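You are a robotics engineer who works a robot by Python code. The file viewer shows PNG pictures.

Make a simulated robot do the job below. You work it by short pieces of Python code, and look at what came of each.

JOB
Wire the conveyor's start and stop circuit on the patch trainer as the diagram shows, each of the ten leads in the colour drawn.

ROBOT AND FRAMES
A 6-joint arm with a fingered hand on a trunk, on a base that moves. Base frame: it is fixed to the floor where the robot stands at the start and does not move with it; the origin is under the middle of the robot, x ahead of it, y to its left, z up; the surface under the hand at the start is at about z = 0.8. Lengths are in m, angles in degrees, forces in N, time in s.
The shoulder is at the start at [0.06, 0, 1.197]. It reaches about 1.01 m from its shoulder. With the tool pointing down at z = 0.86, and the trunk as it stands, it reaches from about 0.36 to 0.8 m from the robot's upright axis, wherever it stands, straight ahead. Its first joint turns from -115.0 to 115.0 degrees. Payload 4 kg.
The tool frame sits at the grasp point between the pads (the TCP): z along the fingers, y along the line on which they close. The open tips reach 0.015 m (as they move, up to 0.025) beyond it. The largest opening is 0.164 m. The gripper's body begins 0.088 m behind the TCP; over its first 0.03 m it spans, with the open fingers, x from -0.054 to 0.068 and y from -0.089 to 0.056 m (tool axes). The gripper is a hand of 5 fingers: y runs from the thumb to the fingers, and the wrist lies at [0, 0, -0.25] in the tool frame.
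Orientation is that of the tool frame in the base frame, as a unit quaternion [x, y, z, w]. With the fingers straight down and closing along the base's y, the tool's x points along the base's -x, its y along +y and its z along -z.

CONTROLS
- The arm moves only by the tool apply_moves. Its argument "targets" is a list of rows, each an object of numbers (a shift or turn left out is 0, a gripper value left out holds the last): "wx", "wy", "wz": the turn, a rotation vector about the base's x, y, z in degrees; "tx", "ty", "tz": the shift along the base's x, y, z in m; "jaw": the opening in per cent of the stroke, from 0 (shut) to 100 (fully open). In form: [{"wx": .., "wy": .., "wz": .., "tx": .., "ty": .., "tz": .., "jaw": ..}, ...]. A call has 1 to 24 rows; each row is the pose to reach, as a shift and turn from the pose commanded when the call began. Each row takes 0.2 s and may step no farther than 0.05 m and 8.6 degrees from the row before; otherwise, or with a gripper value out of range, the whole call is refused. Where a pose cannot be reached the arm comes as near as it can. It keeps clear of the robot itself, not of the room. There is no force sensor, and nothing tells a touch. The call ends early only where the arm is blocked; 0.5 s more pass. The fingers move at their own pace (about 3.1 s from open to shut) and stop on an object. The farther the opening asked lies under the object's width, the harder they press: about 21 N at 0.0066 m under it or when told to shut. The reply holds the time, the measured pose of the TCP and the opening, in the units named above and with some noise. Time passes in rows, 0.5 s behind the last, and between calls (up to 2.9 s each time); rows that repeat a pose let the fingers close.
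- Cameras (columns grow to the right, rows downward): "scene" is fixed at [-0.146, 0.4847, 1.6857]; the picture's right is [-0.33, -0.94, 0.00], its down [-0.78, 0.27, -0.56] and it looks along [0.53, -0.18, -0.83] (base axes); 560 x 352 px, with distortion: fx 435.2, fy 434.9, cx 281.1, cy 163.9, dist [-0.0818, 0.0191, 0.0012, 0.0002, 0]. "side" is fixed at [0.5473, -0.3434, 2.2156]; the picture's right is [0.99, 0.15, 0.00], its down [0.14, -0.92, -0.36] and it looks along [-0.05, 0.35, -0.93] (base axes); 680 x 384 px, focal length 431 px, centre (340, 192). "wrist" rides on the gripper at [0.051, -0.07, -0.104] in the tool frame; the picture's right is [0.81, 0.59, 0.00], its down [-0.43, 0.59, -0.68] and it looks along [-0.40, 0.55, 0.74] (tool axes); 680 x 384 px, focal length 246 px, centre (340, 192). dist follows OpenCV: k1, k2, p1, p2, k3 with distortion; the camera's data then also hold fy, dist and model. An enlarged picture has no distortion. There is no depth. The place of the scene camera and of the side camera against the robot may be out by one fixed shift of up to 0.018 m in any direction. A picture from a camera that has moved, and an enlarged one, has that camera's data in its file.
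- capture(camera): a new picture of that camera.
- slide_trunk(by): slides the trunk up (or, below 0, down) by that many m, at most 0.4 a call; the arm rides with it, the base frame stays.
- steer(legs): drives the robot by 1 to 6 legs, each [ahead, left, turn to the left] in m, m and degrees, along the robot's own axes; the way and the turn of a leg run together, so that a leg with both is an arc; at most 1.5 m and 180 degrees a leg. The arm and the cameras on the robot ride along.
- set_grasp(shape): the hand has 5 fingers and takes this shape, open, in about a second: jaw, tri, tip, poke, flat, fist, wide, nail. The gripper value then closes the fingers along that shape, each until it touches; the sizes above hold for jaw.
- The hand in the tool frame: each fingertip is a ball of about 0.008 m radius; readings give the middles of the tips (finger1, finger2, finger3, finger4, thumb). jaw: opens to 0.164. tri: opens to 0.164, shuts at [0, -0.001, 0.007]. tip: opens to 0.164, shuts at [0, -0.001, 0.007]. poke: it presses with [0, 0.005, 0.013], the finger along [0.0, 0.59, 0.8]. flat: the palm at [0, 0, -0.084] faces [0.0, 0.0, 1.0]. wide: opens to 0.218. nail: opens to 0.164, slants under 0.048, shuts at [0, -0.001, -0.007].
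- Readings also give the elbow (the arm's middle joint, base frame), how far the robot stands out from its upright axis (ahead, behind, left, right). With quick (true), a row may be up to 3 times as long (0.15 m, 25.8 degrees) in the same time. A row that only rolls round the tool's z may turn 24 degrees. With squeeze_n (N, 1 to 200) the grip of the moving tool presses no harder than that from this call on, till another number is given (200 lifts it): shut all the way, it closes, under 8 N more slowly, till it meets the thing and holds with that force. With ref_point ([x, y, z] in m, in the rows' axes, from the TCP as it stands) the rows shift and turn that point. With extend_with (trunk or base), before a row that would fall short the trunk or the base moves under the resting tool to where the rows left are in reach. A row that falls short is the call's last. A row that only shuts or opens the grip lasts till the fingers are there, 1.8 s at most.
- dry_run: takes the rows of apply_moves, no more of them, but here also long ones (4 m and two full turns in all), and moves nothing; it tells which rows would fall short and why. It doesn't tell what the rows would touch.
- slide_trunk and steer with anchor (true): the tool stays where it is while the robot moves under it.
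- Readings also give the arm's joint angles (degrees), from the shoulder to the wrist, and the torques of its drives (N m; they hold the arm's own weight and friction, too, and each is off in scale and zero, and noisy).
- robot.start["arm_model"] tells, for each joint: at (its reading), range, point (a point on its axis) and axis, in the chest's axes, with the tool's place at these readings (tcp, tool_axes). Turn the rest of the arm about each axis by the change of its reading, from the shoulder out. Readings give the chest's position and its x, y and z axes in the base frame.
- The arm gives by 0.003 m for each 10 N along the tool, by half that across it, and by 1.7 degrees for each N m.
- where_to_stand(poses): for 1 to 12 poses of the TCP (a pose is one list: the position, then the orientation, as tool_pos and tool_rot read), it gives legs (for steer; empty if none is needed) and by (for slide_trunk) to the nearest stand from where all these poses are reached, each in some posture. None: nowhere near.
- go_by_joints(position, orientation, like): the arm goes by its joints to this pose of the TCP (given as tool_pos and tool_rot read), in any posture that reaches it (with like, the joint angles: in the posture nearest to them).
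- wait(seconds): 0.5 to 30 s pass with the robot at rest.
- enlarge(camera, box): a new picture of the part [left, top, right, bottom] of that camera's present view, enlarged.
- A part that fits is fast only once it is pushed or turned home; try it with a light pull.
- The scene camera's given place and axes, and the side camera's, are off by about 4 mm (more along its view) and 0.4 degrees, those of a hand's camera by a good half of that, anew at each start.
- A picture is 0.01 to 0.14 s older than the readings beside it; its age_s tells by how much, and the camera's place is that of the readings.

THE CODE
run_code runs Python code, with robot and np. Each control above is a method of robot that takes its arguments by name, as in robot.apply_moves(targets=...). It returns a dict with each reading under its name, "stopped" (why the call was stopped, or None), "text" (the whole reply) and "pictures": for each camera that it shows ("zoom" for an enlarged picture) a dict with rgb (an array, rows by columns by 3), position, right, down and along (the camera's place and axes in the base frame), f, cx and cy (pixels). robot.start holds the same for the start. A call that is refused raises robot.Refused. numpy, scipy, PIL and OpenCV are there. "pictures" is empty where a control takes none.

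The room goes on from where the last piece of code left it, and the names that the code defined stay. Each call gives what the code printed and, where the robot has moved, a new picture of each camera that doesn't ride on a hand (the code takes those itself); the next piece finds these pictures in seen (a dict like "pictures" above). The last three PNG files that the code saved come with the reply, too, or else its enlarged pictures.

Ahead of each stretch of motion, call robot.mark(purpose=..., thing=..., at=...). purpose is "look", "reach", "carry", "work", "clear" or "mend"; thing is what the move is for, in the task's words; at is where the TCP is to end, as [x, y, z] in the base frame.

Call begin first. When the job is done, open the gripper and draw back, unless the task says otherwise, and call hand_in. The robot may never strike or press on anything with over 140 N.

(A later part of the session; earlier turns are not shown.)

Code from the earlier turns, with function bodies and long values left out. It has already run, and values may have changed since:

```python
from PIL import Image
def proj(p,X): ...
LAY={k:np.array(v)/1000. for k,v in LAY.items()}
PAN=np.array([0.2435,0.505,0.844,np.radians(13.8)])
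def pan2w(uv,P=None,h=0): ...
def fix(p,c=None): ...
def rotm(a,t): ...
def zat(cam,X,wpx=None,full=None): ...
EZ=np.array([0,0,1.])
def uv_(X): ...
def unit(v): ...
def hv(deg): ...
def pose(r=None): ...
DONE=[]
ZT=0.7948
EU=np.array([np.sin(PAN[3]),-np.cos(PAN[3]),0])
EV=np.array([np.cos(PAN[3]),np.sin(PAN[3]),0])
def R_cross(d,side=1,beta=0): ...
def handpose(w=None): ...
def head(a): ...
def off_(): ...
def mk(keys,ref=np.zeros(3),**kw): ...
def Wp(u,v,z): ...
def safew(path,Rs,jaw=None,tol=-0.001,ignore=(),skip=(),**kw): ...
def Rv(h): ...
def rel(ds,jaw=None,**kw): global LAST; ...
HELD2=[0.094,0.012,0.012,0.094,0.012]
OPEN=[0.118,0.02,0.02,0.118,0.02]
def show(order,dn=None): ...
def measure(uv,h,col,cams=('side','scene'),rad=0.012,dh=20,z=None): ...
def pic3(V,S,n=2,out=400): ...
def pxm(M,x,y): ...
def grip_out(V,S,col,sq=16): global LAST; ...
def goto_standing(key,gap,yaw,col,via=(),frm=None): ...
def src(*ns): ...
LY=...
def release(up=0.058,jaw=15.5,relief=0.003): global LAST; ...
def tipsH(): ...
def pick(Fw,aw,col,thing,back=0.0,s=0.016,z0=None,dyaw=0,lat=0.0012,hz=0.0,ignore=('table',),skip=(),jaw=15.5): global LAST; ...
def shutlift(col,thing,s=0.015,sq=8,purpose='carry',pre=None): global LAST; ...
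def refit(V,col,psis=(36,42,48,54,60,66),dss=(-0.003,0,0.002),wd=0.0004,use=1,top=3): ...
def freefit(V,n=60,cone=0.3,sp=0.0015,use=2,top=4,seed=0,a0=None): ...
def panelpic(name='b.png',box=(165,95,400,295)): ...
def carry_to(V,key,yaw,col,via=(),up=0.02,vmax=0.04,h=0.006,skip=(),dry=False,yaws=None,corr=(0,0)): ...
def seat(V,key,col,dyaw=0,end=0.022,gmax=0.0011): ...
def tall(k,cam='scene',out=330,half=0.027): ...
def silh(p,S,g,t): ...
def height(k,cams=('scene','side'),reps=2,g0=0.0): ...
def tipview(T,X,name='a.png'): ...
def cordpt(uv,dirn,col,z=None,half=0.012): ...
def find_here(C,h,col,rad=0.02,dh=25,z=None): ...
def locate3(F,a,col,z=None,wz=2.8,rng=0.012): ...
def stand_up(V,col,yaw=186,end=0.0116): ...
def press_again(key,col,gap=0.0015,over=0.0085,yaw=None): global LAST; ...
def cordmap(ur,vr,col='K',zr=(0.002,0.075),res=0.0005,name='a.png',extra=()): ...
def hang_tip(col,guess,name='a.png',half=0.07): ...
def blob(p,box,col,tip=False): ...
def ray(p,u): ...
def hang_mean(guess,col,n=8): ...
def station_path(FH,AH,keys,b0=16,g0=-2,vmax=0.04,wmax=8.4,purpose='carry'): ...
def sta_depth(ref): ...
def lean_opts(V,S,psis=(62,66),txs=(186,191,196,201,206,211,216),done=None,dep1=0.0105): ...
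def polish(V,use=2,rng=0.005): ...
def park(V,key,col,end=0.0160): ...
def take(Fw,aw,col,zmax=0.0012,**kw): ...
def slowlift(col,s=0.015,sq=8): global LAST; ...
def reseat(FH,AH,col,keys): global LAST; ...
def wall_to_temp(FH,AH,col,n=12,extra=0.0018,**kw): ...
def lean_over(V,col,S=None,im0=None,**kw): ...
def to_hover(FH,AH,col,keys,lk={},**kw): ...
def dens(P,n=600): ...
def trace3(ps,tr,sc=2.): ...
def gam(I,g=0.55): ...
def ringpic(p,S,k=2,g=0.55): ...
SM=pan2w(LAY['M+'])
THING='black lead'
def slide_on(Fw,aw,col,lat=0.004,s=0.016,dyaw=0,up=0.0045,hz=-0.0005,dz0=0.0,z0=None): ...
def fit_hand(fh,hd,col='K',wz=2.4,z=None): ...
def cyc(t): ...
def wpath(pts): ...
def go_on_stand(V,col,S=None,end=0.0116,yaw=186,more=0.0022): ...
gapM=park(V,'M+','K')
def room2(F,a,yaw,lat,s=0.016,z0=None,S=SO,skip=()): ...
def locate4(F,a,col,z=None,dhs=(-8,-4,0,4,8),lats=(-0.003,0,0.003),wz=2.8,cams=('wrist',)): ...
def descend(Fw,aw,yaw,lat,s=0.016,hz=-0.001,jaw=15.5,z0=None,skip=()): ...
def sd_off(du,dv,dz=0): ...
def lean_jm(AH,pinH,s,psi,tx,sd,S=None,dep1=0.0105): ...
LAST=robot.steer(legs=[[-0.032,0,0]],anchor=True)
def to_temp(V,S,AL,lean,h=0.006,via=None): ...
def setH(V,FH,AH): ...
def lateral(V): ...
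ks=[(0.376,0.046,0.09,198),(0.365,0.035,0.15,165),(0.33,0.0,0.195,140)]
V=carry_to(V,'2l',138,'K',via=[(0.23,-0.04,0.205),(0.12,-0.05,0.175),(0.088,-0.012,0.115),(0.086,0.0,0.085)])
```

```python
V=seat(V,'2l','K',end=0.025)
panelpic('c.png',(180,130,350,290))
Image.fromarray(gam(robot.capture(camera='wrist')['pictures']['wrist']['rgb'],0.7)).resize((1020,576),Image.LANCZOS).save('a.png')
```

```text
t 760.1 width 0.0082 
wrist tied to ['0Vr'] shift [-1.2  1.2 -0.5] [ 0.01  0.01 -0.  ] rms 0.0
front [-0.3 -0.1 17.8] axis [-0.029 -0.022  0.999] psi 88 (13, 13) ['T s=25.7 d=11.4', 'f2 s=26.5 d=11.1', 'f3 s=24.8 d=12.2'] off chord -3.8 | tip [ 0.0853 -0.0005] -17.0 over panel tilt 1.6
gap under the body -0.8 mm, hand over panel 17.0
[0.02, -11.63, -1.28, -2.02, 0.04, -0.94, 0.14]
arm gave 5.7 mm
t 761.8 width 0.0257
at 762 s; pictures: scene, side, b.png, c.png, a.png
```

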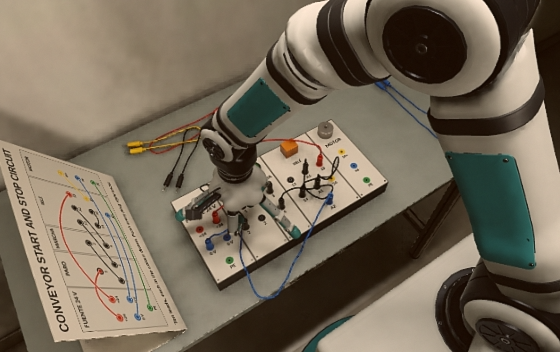

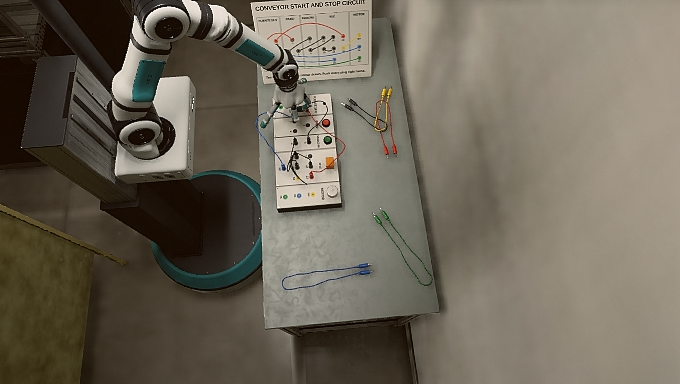

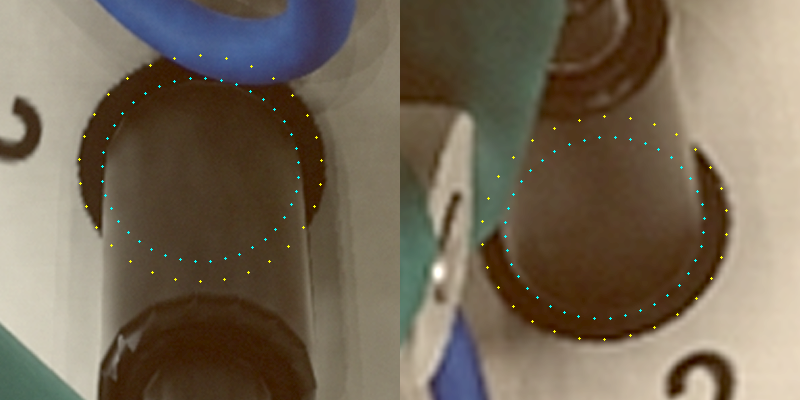

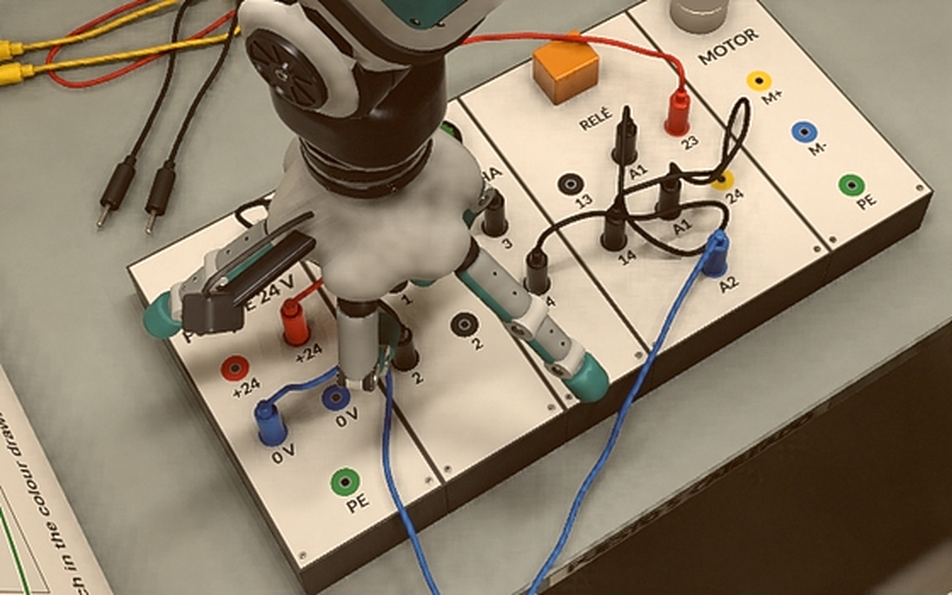

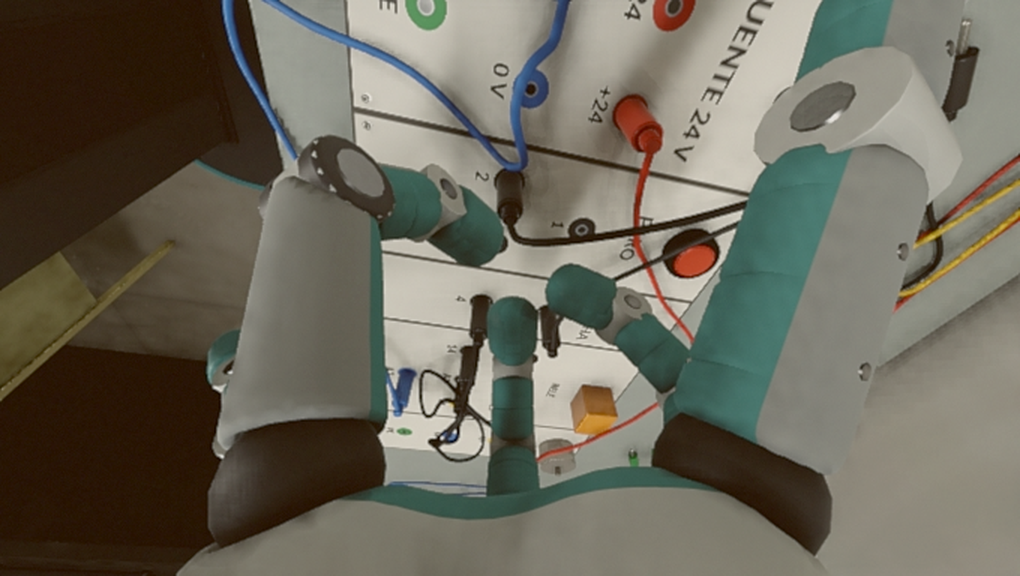

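```python
for order in (['13','2r','1','+24l','0Vr','M-','M+','24','PEf','PEm'],['13','2r','1','+24l','M+','24','0Vr','M-','PEf','PEm'],['1','+24l','13','2r','0Vr'],['M+','24','13','2r','1','+24l']):
    print(order); show(order); print()
X=Wp(0.10,0.315,ZT+0.004)
for c,n in (('side','a'),('scene','b')):
    I=np.mean([zat(c,X,w)['rgb'] for w in ([70]*4 if c=='side' else [80]*4)],0).astype(np.uint8); Image.fromarray(gam(I,0.7)).resize((I.shape[1]*2,I.shape[0]*2),Image.LANCZOS).save(n+'.png')
```

```text
['13', '2r', '1', '+24l', '0Vr', 'M-', 'M+', '24', 'PEf', 'PEm']
13 153-156(3@156)
2r 30-33(3@33) 147-153(5@150) 183-186(5@186)
1 105-114(7@108) 138-138(2@138) 327-330(3@327)
+24l 0-0(2@0) 81-99(7@90) 153-156(3@156) 210-216(8@213) 297-300(3@300) 354-357(8@357)
0Vr 168-168(3@168)
M- 6-6(5@6) 30-30(5@30) 54-54(5@54) 90-114(23@99) 150-150(5@150) 174-174(5@174) 198-270(29@231) 306-330(23@315)
M+ 6-6(2@6) 105-111(7@108) 150-150(2@150) 204-210(3@204) 249-273(15@261)
24 333-336(2@336)
PEf 42-48(5@45) 72-72(3@72) 96-102(5@99) 138-150(5@144) 258-264(5@261) 288-288(3@288) 312-318(5@315)
PEm 30-60(12@39) 84-96(12@90) 174-192(11@180) 240-276(12@255) 300-312(12@306)

['13', '2r', '1', '+24l', 'M+', '24', '0Vr', 'M-', 'PEf', 'PEm']
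13 153-156(3@156)
2r 30-33(3@33) 147-153(5@150) 183-186(5@186)
1 105-114(7@108) 138-138(2@138) 327-330(3@327)
+24l 0-0(2@0) 81-99(7@90) 153-156(3@156) 210-216(8@213) 297-300(3@300) 354-357(8@357)
M+ 6-6(2@6) 30-30(5@30) 54-57(5@54) 105-111(7@108) 150-150(2@150) 174-174(5@174) 198-210(5@198) 249-273(15@261) 321-327(7@324)
24 57-63(4@57) 117-120(2@120) 333-336(2@336)
0Vr 168-168(3@168)
M- 30-30(5@30) 54-54(5@54) 105-114(7@108) 174-174(5@174) 249-270(10@258) 321-330(7@324)
PEf 42-48(5@45) 72-72(3@72) 96-102(5@99) 138-150(5@144) 258-264(5@261) 288-288(3@288) 312-318(5@315)
PEm 30-60(12@39) 84-96(12@90) 174-192(11@180) 240-276(12@255) 300-312(12@306)

['1', '+24l', '13', '2r', '0Vr']
1 105-114(7@108) 138-138(2@138) 207-210(2@207) 327-333(7@330) 351-354(2@351)
+24l 0-0(2@0) 81-99(7@90) 153-156(3@156) 210-216(8@213) 297-300(3@300) 354-357(8@357)
13 153-153(2@153)
2r 147-150(3@147) 186-186(3@186)
0Vr 168-168(3@168)

['M+', '24', '13', '2r', '1', '+24l']
M+ 6-6(2@6) 30-30(5@30) 54-57(5@54) 105-111(7@108) 150-150(2@150) 174-174(5@174) 198-210(5@198) 249-273(15@261) 321-327(7@324)
24 57-63(4@57) 117-120(3@120) 333-336(3@336)
13 153-156(2@156)
2r 30-33(3@33) 147-153(5@150) 183-186(5@186)
1 105-114(7@108) 138-138(2@138) 327-330(3@327)
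+24l 0-0(2@0) 81-99(7@90) 153-156(3@156) 210-216(8@213) 297-300(3@300) 354-357(8@357)
at 762 s; pictures: a.png, b.png
```

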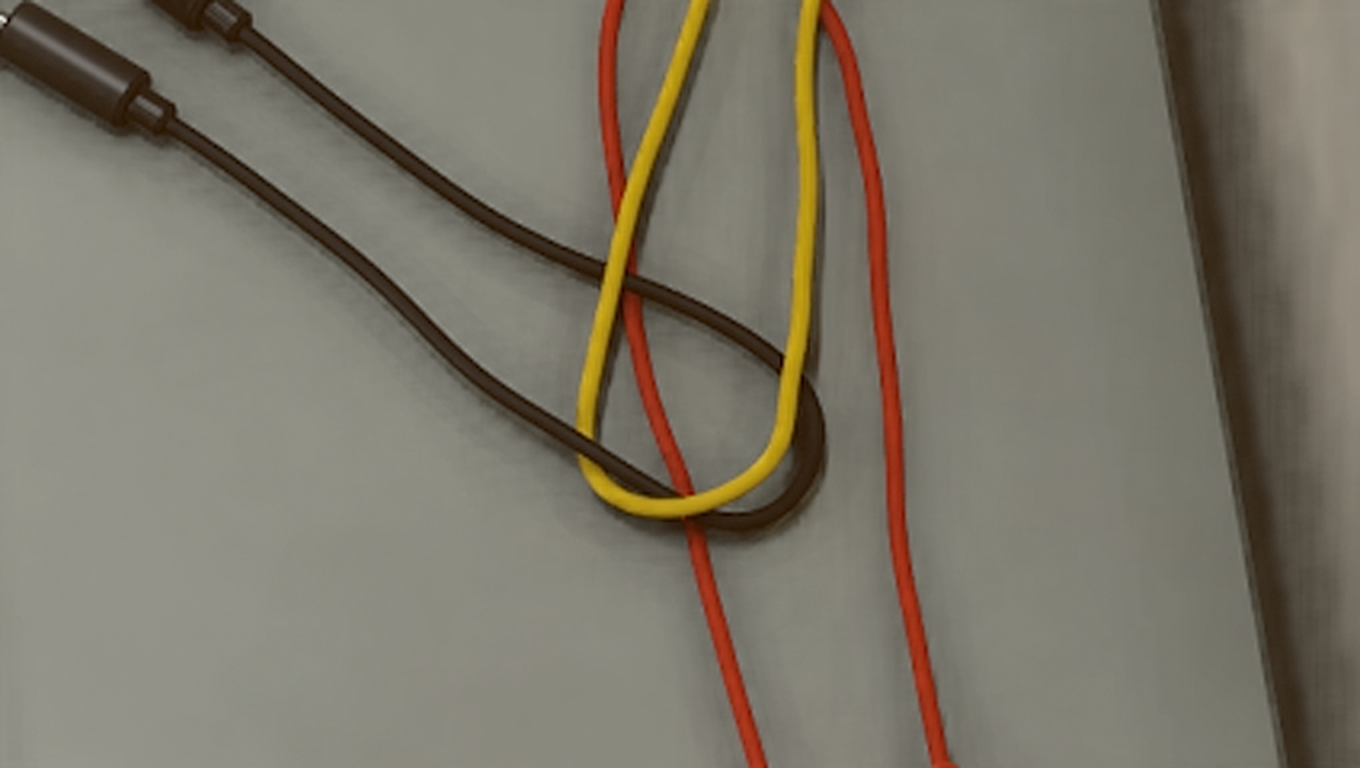

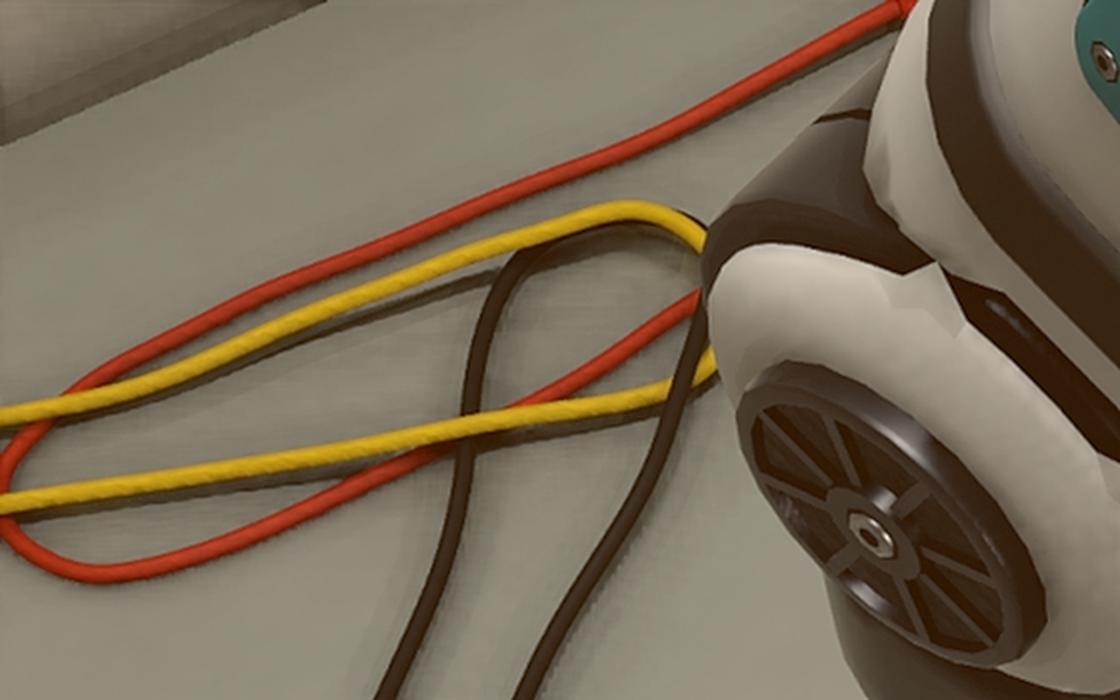

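```python
LY.pop('Kc1',None)
F1,a1,im1=measure((-0.002,0.224),-138,'K'); F,a,im=measure((0.020,0.205),-131,'K'); Image.fromarray(np.vstack([im1,im])).save('a.png')
LY['Ka1']=(tuple(uv_(F1)[:2]),head(a1)); LY['Ka2']=(tuple(uv_(F)[:2]),head(a))
C1=F1-0.015*a1; C2=F-0.015*a; print(np.round(uv_(C1),4),np.round(uv_(C2),4),np.linalg.norm(C1-C2))
nW=hv(head(a1)-90)
for d in (0.015,0.025,0.035,0.045):
    LY['Ka1']=(tuple(uv_(F1+d*nW)[:2]),head(a1))
    print(d,[(yaw,room2(F,a,yaw,0.001,skip=('Ka2',))[0]) for yaw in (216,219,222)])
LY['Ka1']=(tuple(uv_(F1)[:2]),head(a1))
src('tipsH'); print(np.round(tipsH()*1000,1)); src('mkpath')
```

```text
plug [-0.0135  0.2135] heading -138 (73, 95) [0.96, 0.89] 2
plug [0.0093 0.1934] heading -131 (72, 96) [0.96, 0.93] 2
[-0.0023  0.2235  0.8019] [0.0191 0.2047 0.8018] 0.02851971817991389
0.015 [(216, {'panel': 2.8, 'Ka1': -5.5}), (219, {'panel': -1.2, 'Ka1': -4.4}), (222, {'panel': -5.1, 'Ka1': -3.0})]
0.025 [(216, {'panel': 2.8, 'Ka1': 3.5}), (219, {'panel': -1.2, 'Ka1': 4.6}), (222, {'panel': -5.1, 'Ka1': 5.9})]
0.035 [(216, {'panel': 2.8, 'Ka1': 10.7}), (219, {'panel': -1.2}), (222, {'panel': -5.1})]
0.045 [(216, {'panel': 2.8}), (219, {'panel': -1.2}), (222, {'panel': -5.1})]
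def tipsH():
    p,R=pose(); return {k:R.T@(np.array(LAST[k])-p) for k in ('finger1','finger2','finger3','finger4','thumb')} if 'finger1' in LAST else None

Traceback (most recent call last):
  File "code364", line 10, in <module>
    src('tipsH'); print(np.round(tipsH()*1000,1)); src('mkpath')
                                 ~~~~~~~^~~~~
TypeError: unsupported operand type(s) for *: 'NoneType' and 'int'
at 762 s; pictures: a.png
```

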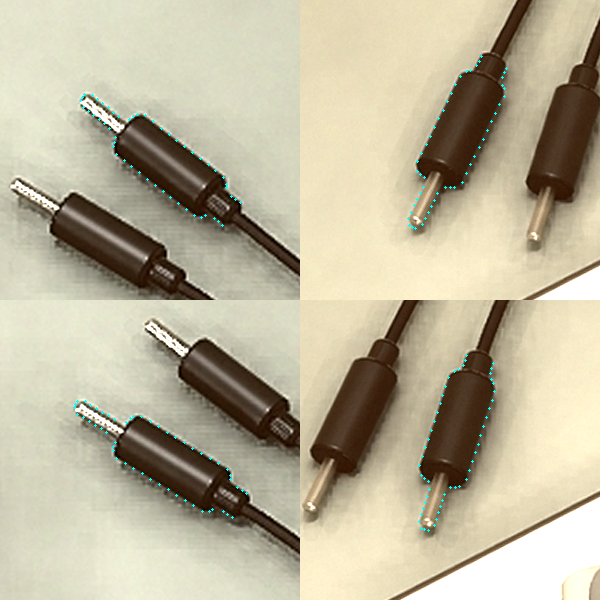

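```python
T1=np.array([0.1117,-0.0363,-0.012]); M_=0.5*(C1+C2); M_[2]=ZT; nW=hv(135); Rq=R_cross(hv(207),1,14)
robot.mark(purpose='reach',thing='black lead: roll one plug away from its twin',at=list(map(float,M_+0.011*EZ-Rq@T1)))
H=M_+0.002*nW+0.034*EZ-Rq@T1; print(np.round(uv_(H),3))
ks=[(Wp(0.087,0.01,PAN[2]+0.115),Rv(140)),(Wp(0.092,0.13,PAN[2]+0.14),R_cross(hv(165),1,3)),(Wp(0.092,0.26,PAN[2]+0.09),R_cross(hv(198),1,11)),(H+0.025*EZ,Rq),(H,Rq)]
if safew(mk(ks,vmax=0.05,wmax=12,vend=0.25,vstart=0.35),OPEN,jaw=15.5,quick=True):
    ph,R=handpose(); Tt=ph+R@T1; print('tip',np.round(uv_(Tt),4),Tt[2]-ZT); tipview(Tt,M_+0.015*EZ,'a.png')
    F1w,a1w=locate4(F1,a1,'K',dhs=(-3,0,3),lats=(-0.002,0,0.002)); Image.fromarray(gam(robot.capture(camera='wrist')['pictures']['wrist']['rgb'],0.7)).resize((1020,576),Image.LANCZOS).save('b.png'); tipview(Tt,M_+0.015*EZ,'c.png')
```

```text
[0.09  0.298 0.845]
rows 11 joint margin 21 chest 0.191 step 11 min q5 33 end [-18.  72.  49. -16.  57.  -1.] {'table': 24}
t 764.4 err mm [-0.3 -2.1 -0.5] deg 0.47 width 0.0257 q [-17.5, 70.8, 0.0, 51.2, -16.7, 56.8, -0.3]
tip [0.0079 0.2149 0.828 ] 0.03258508333913812
[-0.0134  0.213 ] heading -137 (6, 6) 1.7 in hand [137.4 -28.3   8.4] [ 0.93 -0.28 -0.23]
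at 764 s; pictures: scene, side, a.png, b.png, c.png
```

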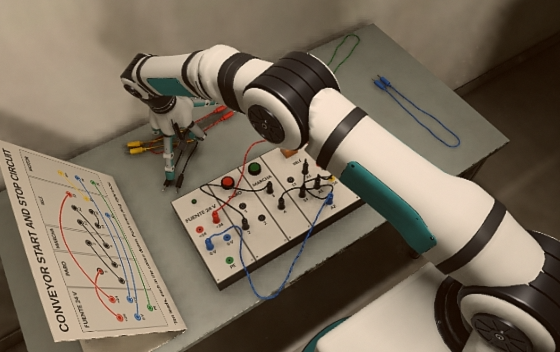

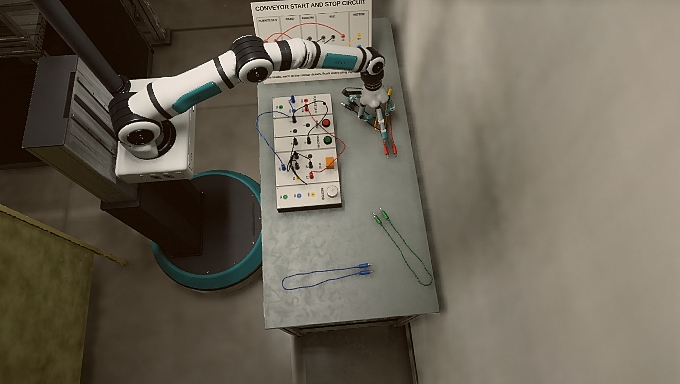

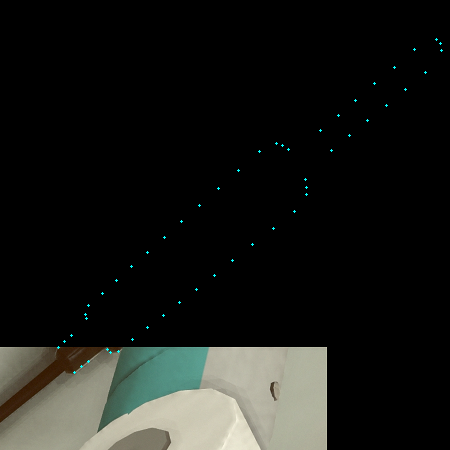

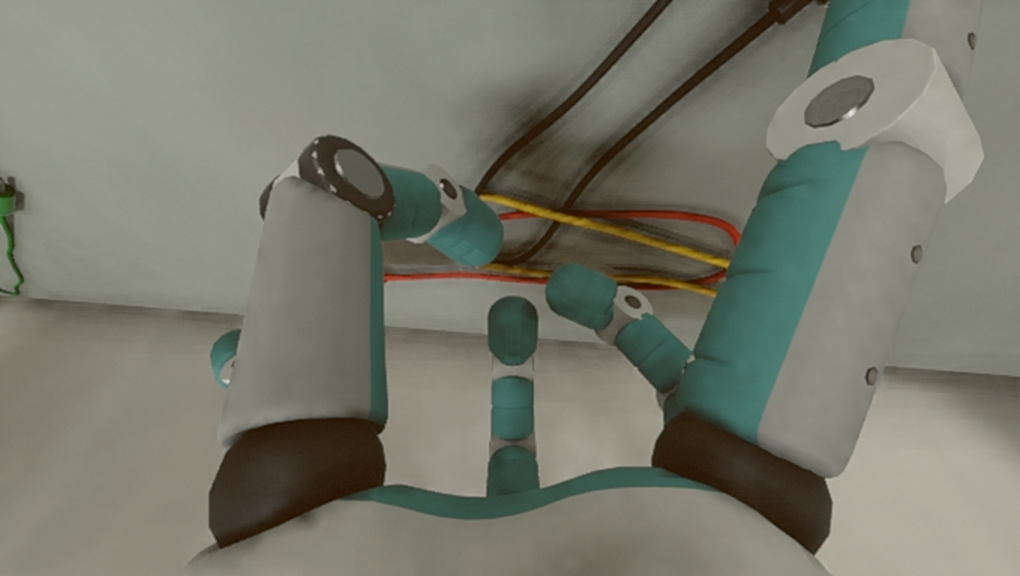

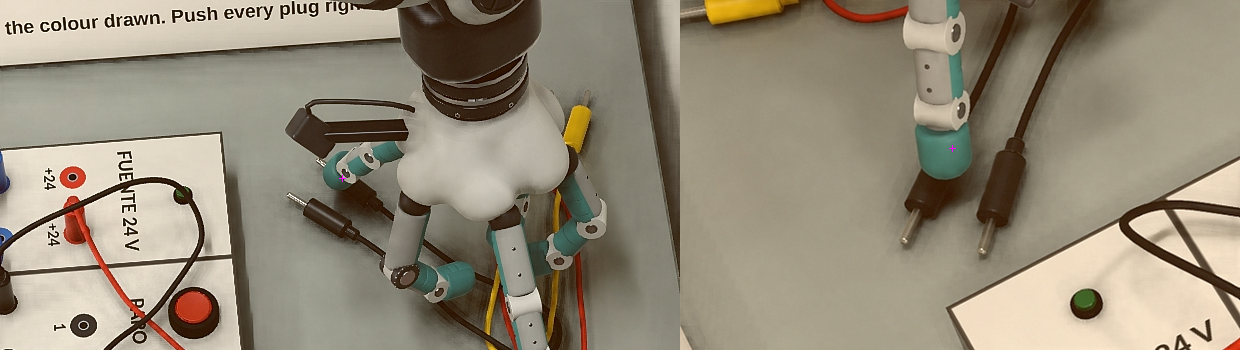

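```python
def tri2(ps,us):
    A=np.zeros((3,3)); b=np.zeros(3)
    for p,u in zip(ps,us): d=unit(ray(p,np.array(u,float))); M=np.eye(3)-np.outer(d,d); A+=M; b+=M@p['position']
    return np.linalg.solve(A,b)
pz=[fix(zat(c,M_+0.015*EZ)) for c in ('side','scene')]; Tm=tri2(pz,[(338,174),(264,153)]); print(np.round((uv_(Tm)-uv_(Tt))*1000,1),np.round(R.T@(Tm-ph)*1000,1),Tm[2]-ZT,'off the gap middle',(Tm-M_)@nW,(Tm-M_)@hv(225))
print([np.round(R.T@(np.array(x)-pose()[0])*1000,1) for x in LAST['fingertips']])
```

```text
[-3.3 -1.8  1. ] [115.1 -36.4 -13.8] 0.03354171094314806 off the gap middle 0.001963127406754571 0.0033589114077738503
[array([  99.1, -684. ,  864.2]), array([ 200.6, -725. ,  835.4]), array([ 216. , -744.4,  831.9]), array([ 238.4, -853.5,  828.9]), array([ 179.3, -759.9,  841.3])]
at 764 s; pictures: 3505_zoom.png, 3506_zoom.png
```

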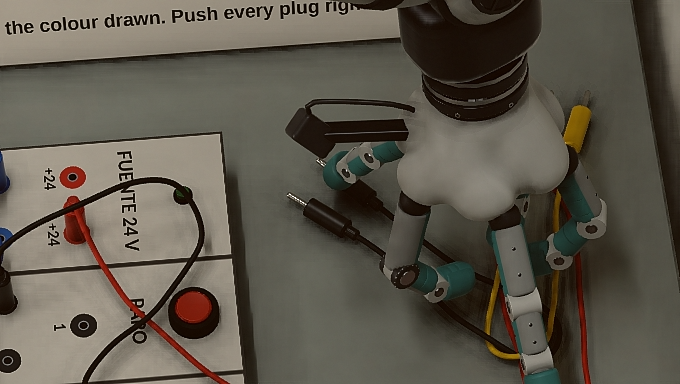

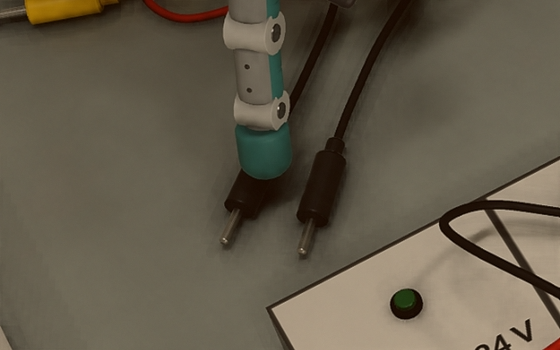

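```python
b_=-0.003*hv(225); robot.mark(purpose='work',thing='black lead: roll one plug away from its twin',at=list(map(float,ph+0.04*nW-0.022*EZ)))
ds=[b_*0.5-0.008*EZ,b_-0.016*EZ,b_+0.002*nW-0.021*EZ,b_+0.006*nW-0.0222*EZ]+[b_+x*nW-0.0222*EZ for x in (0.013,0.021,0.029,0.035,0.039)]+[b_+0.038*nW-0.016*EZ,b_+0.034*nW+0.002*EZ]
rel(ds,jaw=15.5); print(LAST['joint torques'])
ph,R=handpose(); Tt=ph+R@T1; tipview(Tt,M_+0.02*nW,'a.png')
F,a,im=measure((0.018,0.206),-131,'K',rad=0.015); F1,a1,im1=measure((-0.025,0.246),-140,'K',rad=0.025); Image.fromarray(np.vstack([im1,im])).save('b.png')
```

```text
t 767.0 width 0.0257 
[-0.3, -30.88, -1.06, -7.46, -0.2, 0.03, -0.05]
plug [0.009  0.1938] heading -131 (68, 93) [0.93, 0.9] 2
plug [-0.0304  0.2557] heading -166 (12, 19) [0.77, 0.53] 1
at 767 s; pictures: scene, side, a.png, b.png
```

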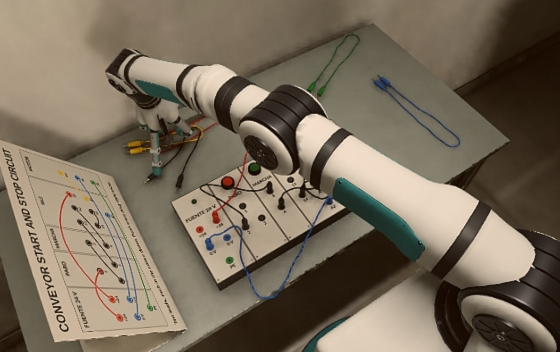

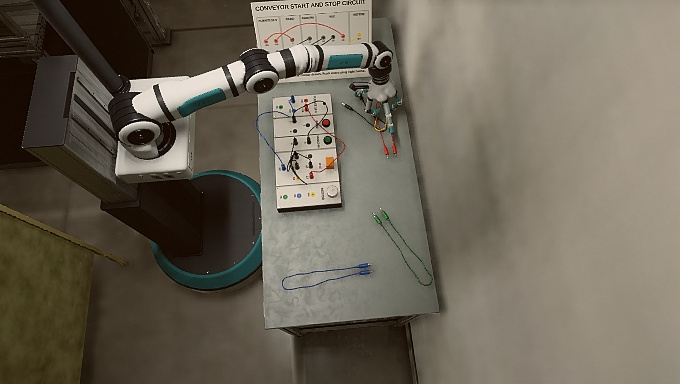

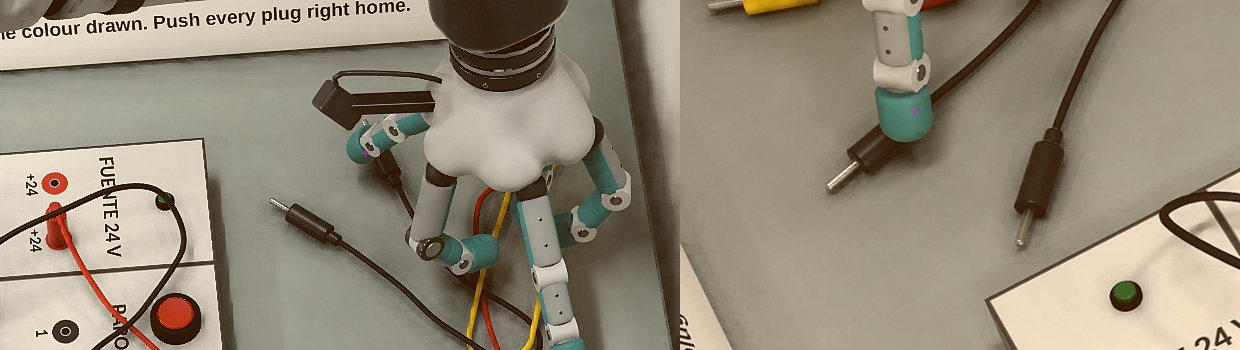

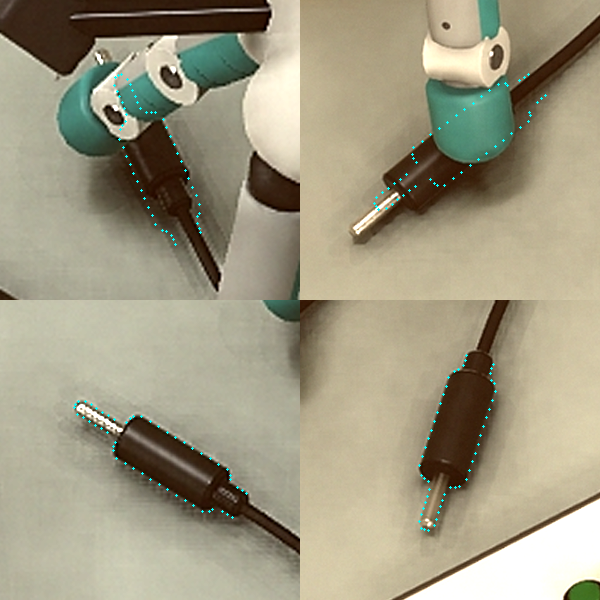

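```python
LY['Ka1']=((-0.039,0.250),-160)
for yaw in (214,216,218):
    for lat in (0.001,0.004): print(yaw,lat,room2(F,a,yaw,lat,skip=('Ka2',)))
P0=F-0.016*a; P0[2]=ZT; robot.mark(purpose='reach',thing=THING,at=list(map(float,P0))); ph,R=handpose()
ks=[(ph+0.3*(P0-ph)*[1,1,0]+0.022*EZ,R_cross(hv(210),1,7)),(P0+0.058*EZ+0.012*hv(60),R_cross(hv(215),1,1)),(P0+0.034*EZ+0.004*nW,Rv(216))]
if safew(mk(ks,vmax=0.035,wmax=8,vend=0.25,vstart=0.5),OPEN,jaw=15.5):
    Fw,aw=locate4(F,a,'K',dhs=(-3,0,3),lats=(-0.002,0,0.002))
    for yaw in (214,216,218):
        for lat in (0.001,0.004): print(yaw,lat,room2(Fw,aw,yaw,lat,skip=()))
```

```text
214 0.001 ({'panel': 3.2}, array([ -0., -62., -38.]))
214 0.004 ({'panel': 5.7}, array([ -0., -62., -38.]))
216 0.001 ({'panel': 3.0}, array([ 90., -29., -48.]))
216 0.004 ({'panel': 4.6}, array([ 83., -27., -57.]))
218 0.001 ({'panel': 0.4}, array([ 90., -29., -48.]))
218 0.004 ({'panel': 2.2}, array([ 90., -29., -48.]))
rows 7 joint margin 16 chest 0.351 step 10 min q5 48 end [-21.  63.  69.   0.  48. -16.] {'panel': 17, 'table': 30}
t 768.8 err mm [-1.4  1.6  0.7] deg 0.32 width 0.0257 q [-20.9, 61.6, 0.0, 70.5, 0.0, 47.5, -15.5]
[0.0098 0.1934] heading -131 (21, 21) 1.8 in hand [12.  -7.6 28.7] [ 0.98 -0.22 -0.  ]
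214 0.001 ({'panel': 2.9, 'Ka2': -0.5}, array([ -0., -62., -38.]))
214 0.004 ({'panel': 5.4, 'Ka2': 2.5}, array([ -0., -62., -38.]))
216 0.001 ({'panel': 2.2, 'Ka2': -0.0}, array([ 90., -29., -48.]))
216 0.004 ({'panel': 3.9, 'Ka2': 3.0}, array([ 90., -29., -48.]))
218 0.001 ({'panel': -0.4, 'Ka2': 0.5}, array([ 90., -29., -48.]))
218 0.004 ({'panel': 1.4, 'Ka2': 3.3}, array([ 90., -29., -48.]))
at 769 s; pictures: scene, side, a.png
```

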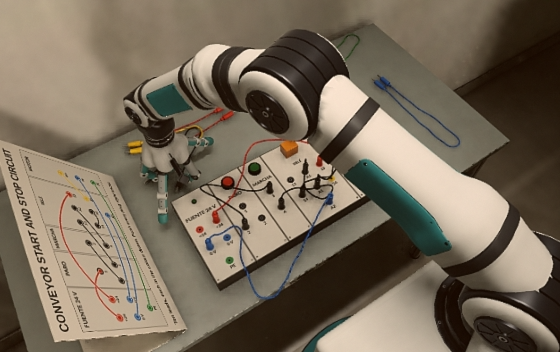

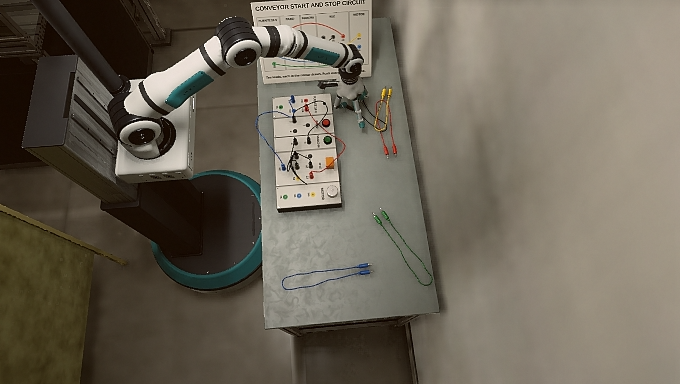

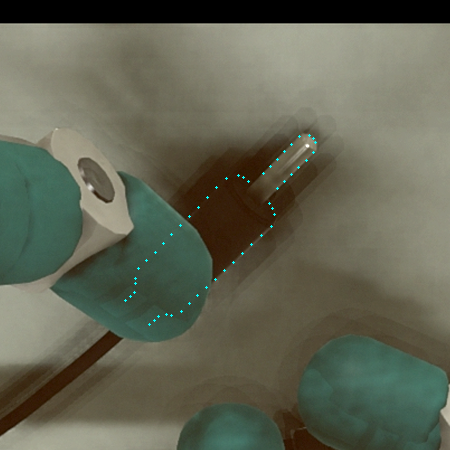

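```python
if descend(Fw,aw,216.5,0.004,s=0.015,hz=-0.002):
    Fw,aw=locate4(Fw,aw,'K',dhs=(-3,0,3),lats=(-0.002,0,0.002)); ph,R=handpose(); c=R.T@(Fw-0.015*aw-ph)
    if abs(c[0])<0.0025 and abs(c[1])<0.0065 and ph[2]-ZT<0.0011:
        FH,AH,im=shutlift('K',THING,0.016); Image.fromarray(gam(im,0.8)).save('b.png')
```

```text
rows 6 joint margin 34 chest 0.348 step 1 min q5 46 end [-21.  67.  67.   0.  46. -16.] {'panel': 3, 'table': -6}
t 770.2 err mm [1.4 0.8 1.9] deg 0.40 width 0.0258 q [-20.7, 66.1, 0.0, 67.5, 0.0, 46.0, -15.7]
hand over surface 0.1 [1.4 0.3 2.1] torques [-28.32, -0.78, -6.09] [-26.01, -0.89, -4.22]
[0.0104 0.1933] heading -131 (27, 37) 2.7 in hand [15.1 -8.9 -6.4] [ 0.98 -0.22 -0.  ]
shut 0.0143 770.9
lifted tips R [ 99.5  12.4  13.  103.9  12.7] z [ 3.  -8.9 -8.5  0.7 -8.4] az [ -18.   55.  121. -162.  -88.] tq [-0.05, -28.29, -1.18, -6.05, 0.03, 0.01, 0.02]
0.0116
front [16.7 -1.3 -6.9] axis [ 0.997 -0.039 -0.059] psi -3 (31, 32) ['T s=15.7 d=12.3', 'f2 s=9.8 d=11.3', 'f3 s=23.7 d=11.9'] off chord 2.8 | tip [-0.0061  0.1875] -11.0 over panel tilt 93.3
at 772 s; pictures: scene, side, a.png, b.png
```

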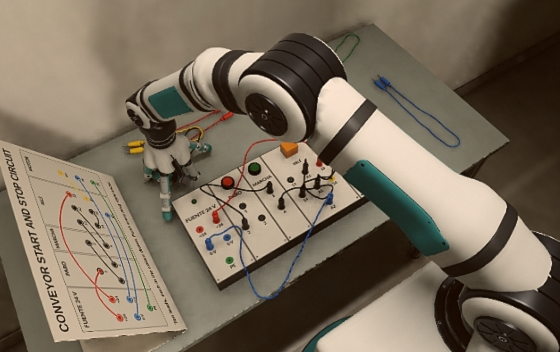

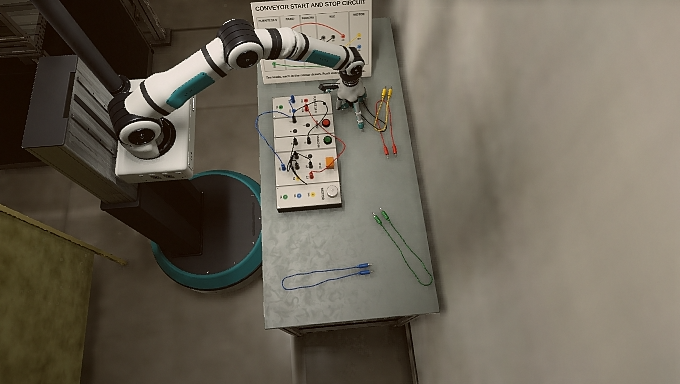

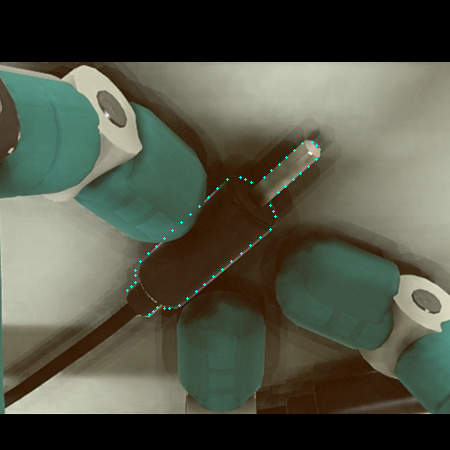

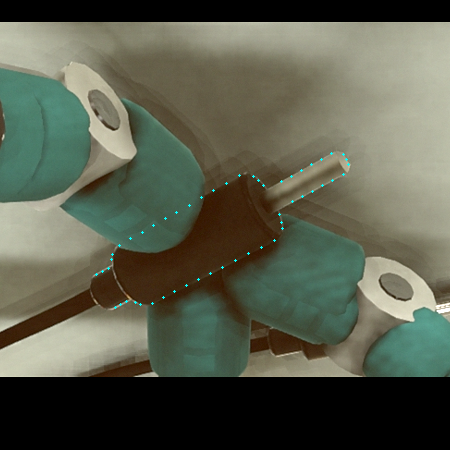

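```python
def Rt(P,yaw,tilt):
    b=np.r_[LAST['robot x, y, heading'][:2],0]; r=unit((P-b)*[1,1,0]); return rotm(np.cross(r,EZ),np.radians(tilt))@Rv(yaw)
def tkeys(L): return [(Wp(u,v,ZT+z),Rt(Wp(u,v,ZT+z),h,t)) for u,v,z,h,t in L]
print(np.round(Rt(Wp(0.1,0.3,1),216,20)[:,2]@np.c_[EU,EV,EZ],2))
robot.mark(purpose='carry',thing=THING+': draw it up out of the other leads',at=list(map(float,Wp(0.14,0.29,ZT+0.28))))
path=mk(tkeys([(0.026,0.215,0.075,216,1),(0.06,0.25,0.14,214,7),(0.115,0.29,0.19,208,14),(0.14,0.295,0.275,200,20)]),vmax=0.025,wmax=6,vend=0.4,vstart=0.5)
if safew(path,HELD2,jaw=0,squeeze_n=8):
    panelpic('a.png',(100,40,280,200))
    p=zat('side',Wp(0.09,0.30,ZT+0.02),wpx=140); Image.fromarray(gam(p['rgb'],0.8)).resize((1020,576),Image.LANCZOS).save('b.png')
    Image.fromarray(gam(robot.capture(camera='wrist')['pictures']['wrist']['rgb'],0.7)).resize((1020,576),Image.LANCZOS).save('c.png')
```

```text
[-0.06  0.34 -0.94]
rows 14 joint margin 32 chest 0.332 step 3 min q5 43 end [ -9.  37.  79.  -0.  43. -11.] {'panel': 0, 'table': 25}
t 775.5 err mm [ 0.  -0.5  1.7] deg 0.64 width 0.0112 q [-9.1, 37.4, 0.0, 78.3, -0.3, 44.6, -11.3]
at 776 s; pictures: scene, side, a.png, b.png, c.png
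```

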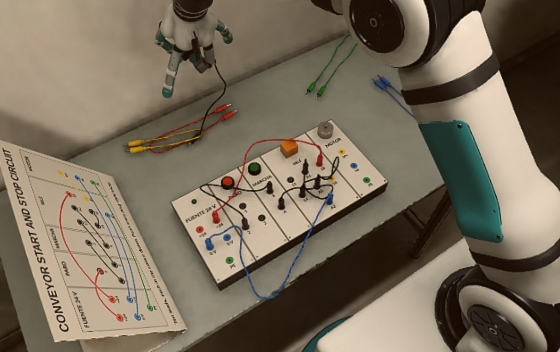

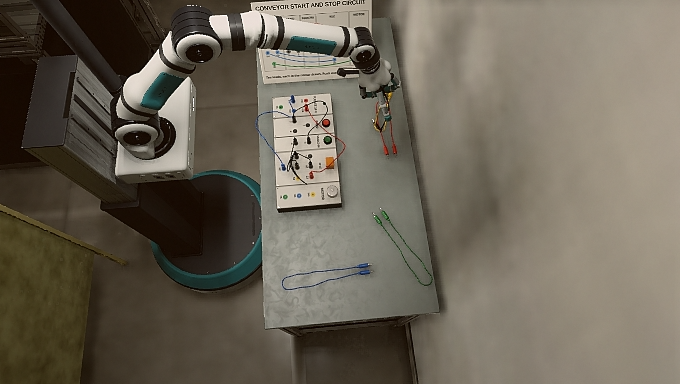

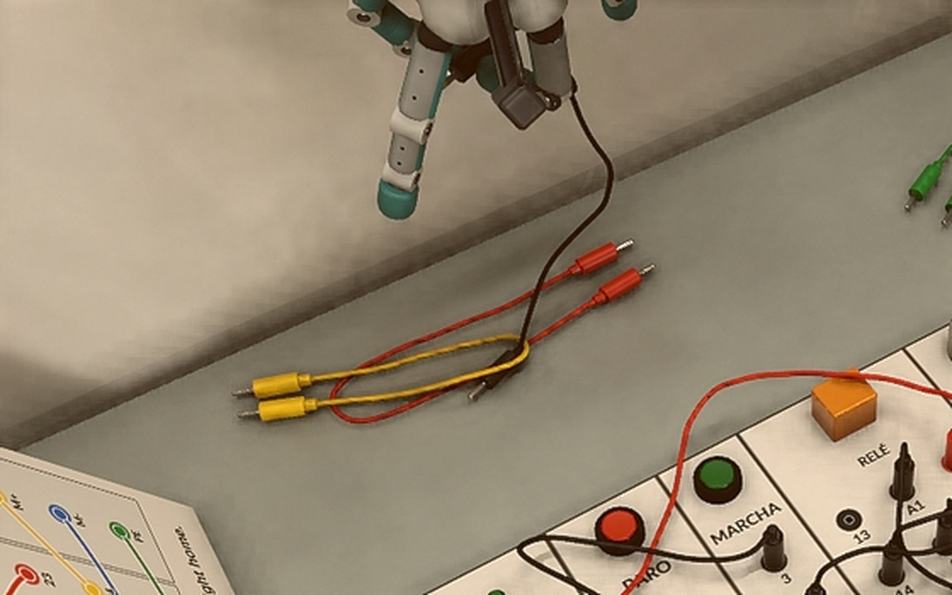

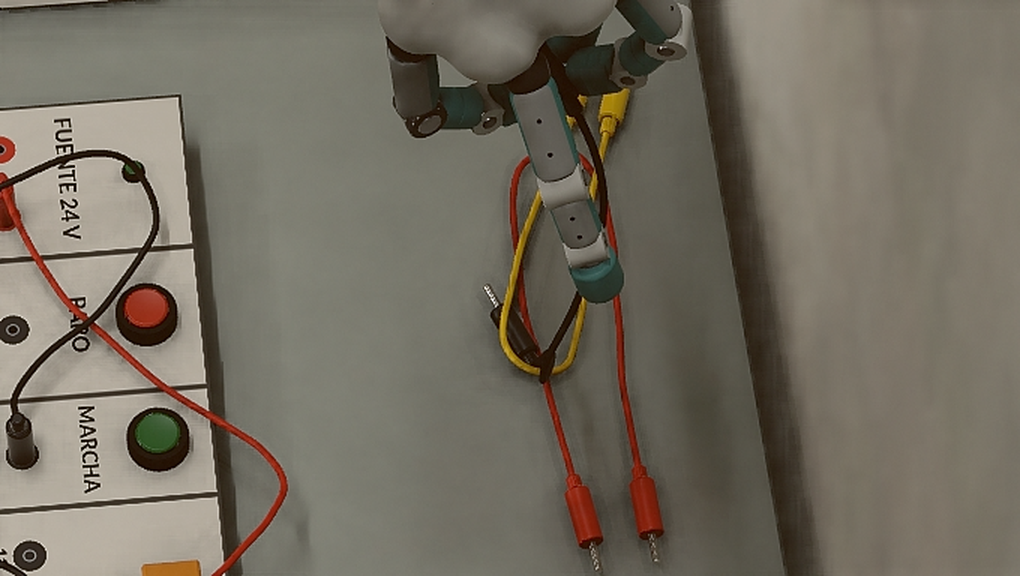

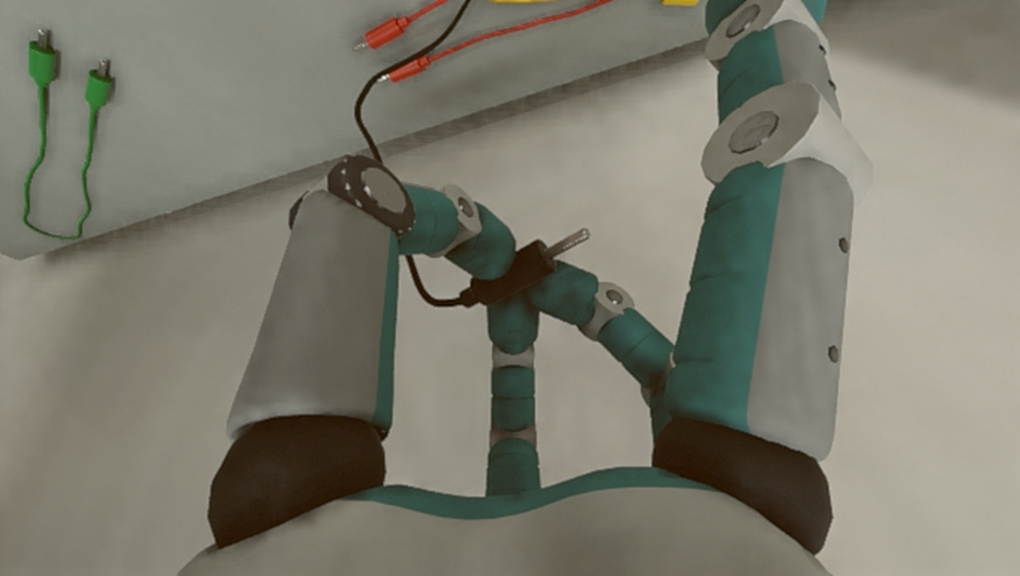

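```python
c0=uv_(handpose()[0]); L=[]
for i in range(1,11):
    s=cyc(i/10); L.append((c0[0]+s*0.012,c0[1]-0.005*s,c0[2]-ZT+s*(0.40-(c0[2]-ZT)),200-8*s,20+2*s))
o=off_(); path=[(P-o,R_) for P,R_ in tkeys(L)]
if safew(path,HELD2,jaw=0,squeeze_n=8):
    panelpic('a.png',(100,40,280,200))
    p=zat('side',Wp(0.09,0.30,ZT+0.02),wpx=140); Image.fromarray(gam(p['rgb'],0.8)).resize((1020,576),Image.LANCZOS).save('b.png')
```

```text
rows 10 joint margin 26 chest 0.335 step 2 min q5 44 end [-8. 30. 73. -0. 55. -4.] {}
t 777.7 err mm [ 0.9  1.7 -0.7] deg 0.35 width 0.0111 q [-8.3, 29.7, 0.0, 73.0, -0.5, 55.0, -3.4]
at 779 s; pictures: scene, side, a.png, b.png
```

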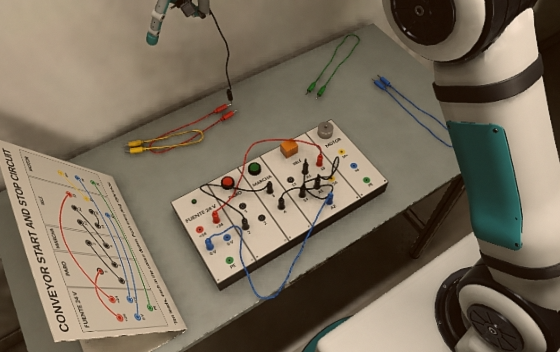

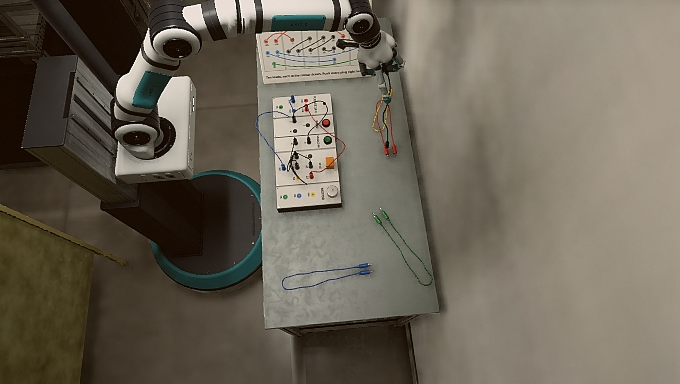

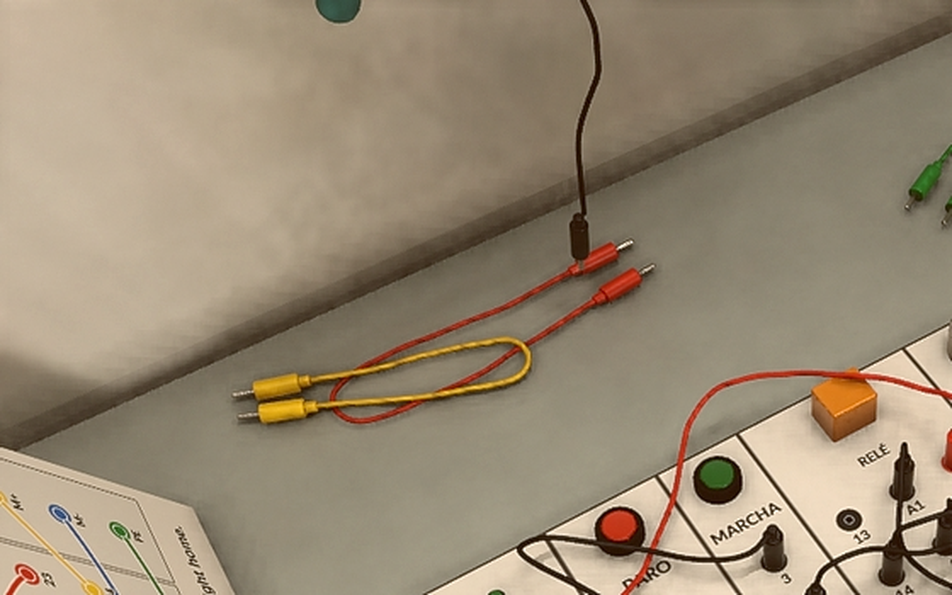

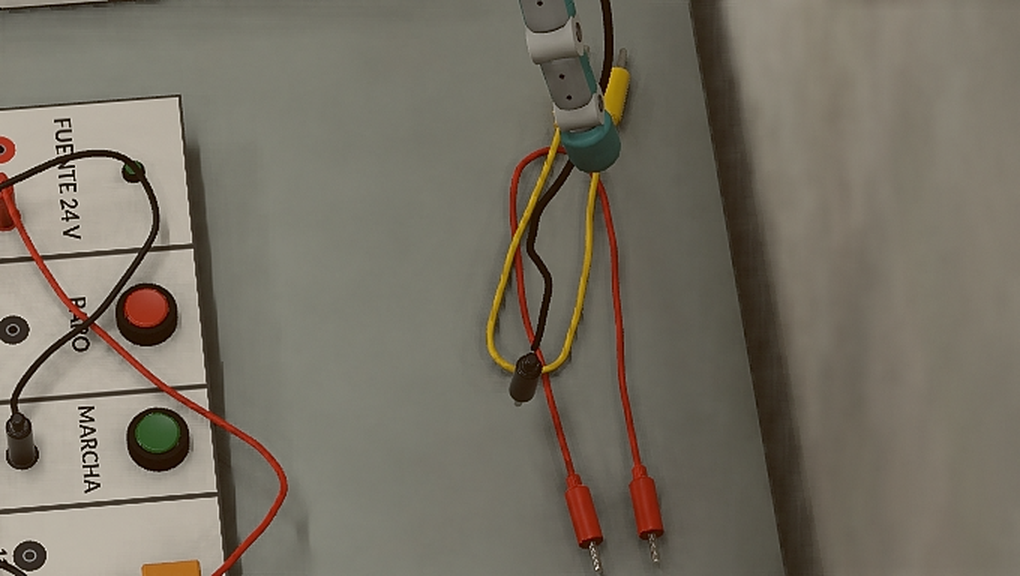

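```python
ph,R=handpose(); G0=ph+0.02*EU-0.345*EZ
ims=[]
for i in range(3):
    pz=[fix(zat(c,G0,w)) for c,w in (('side',113),('scene',93))]; ims.append(np.hstack([gam(p['rgb'][60:330,180:420],0.8) for p in pz]))
Image.fromarray(np.hstack(ims)).save('a.png'); print(np.round(uv_(ph),3),ph[2]-ZT,[np.round(proj(p,G0)-[180,60]) for p in pz])
```

```text
[0.15  0.294 1.194] 0.39896897211584637 [array([160., 133.]), array([102., 115.])]
at 786 s; pictures: a.png
```

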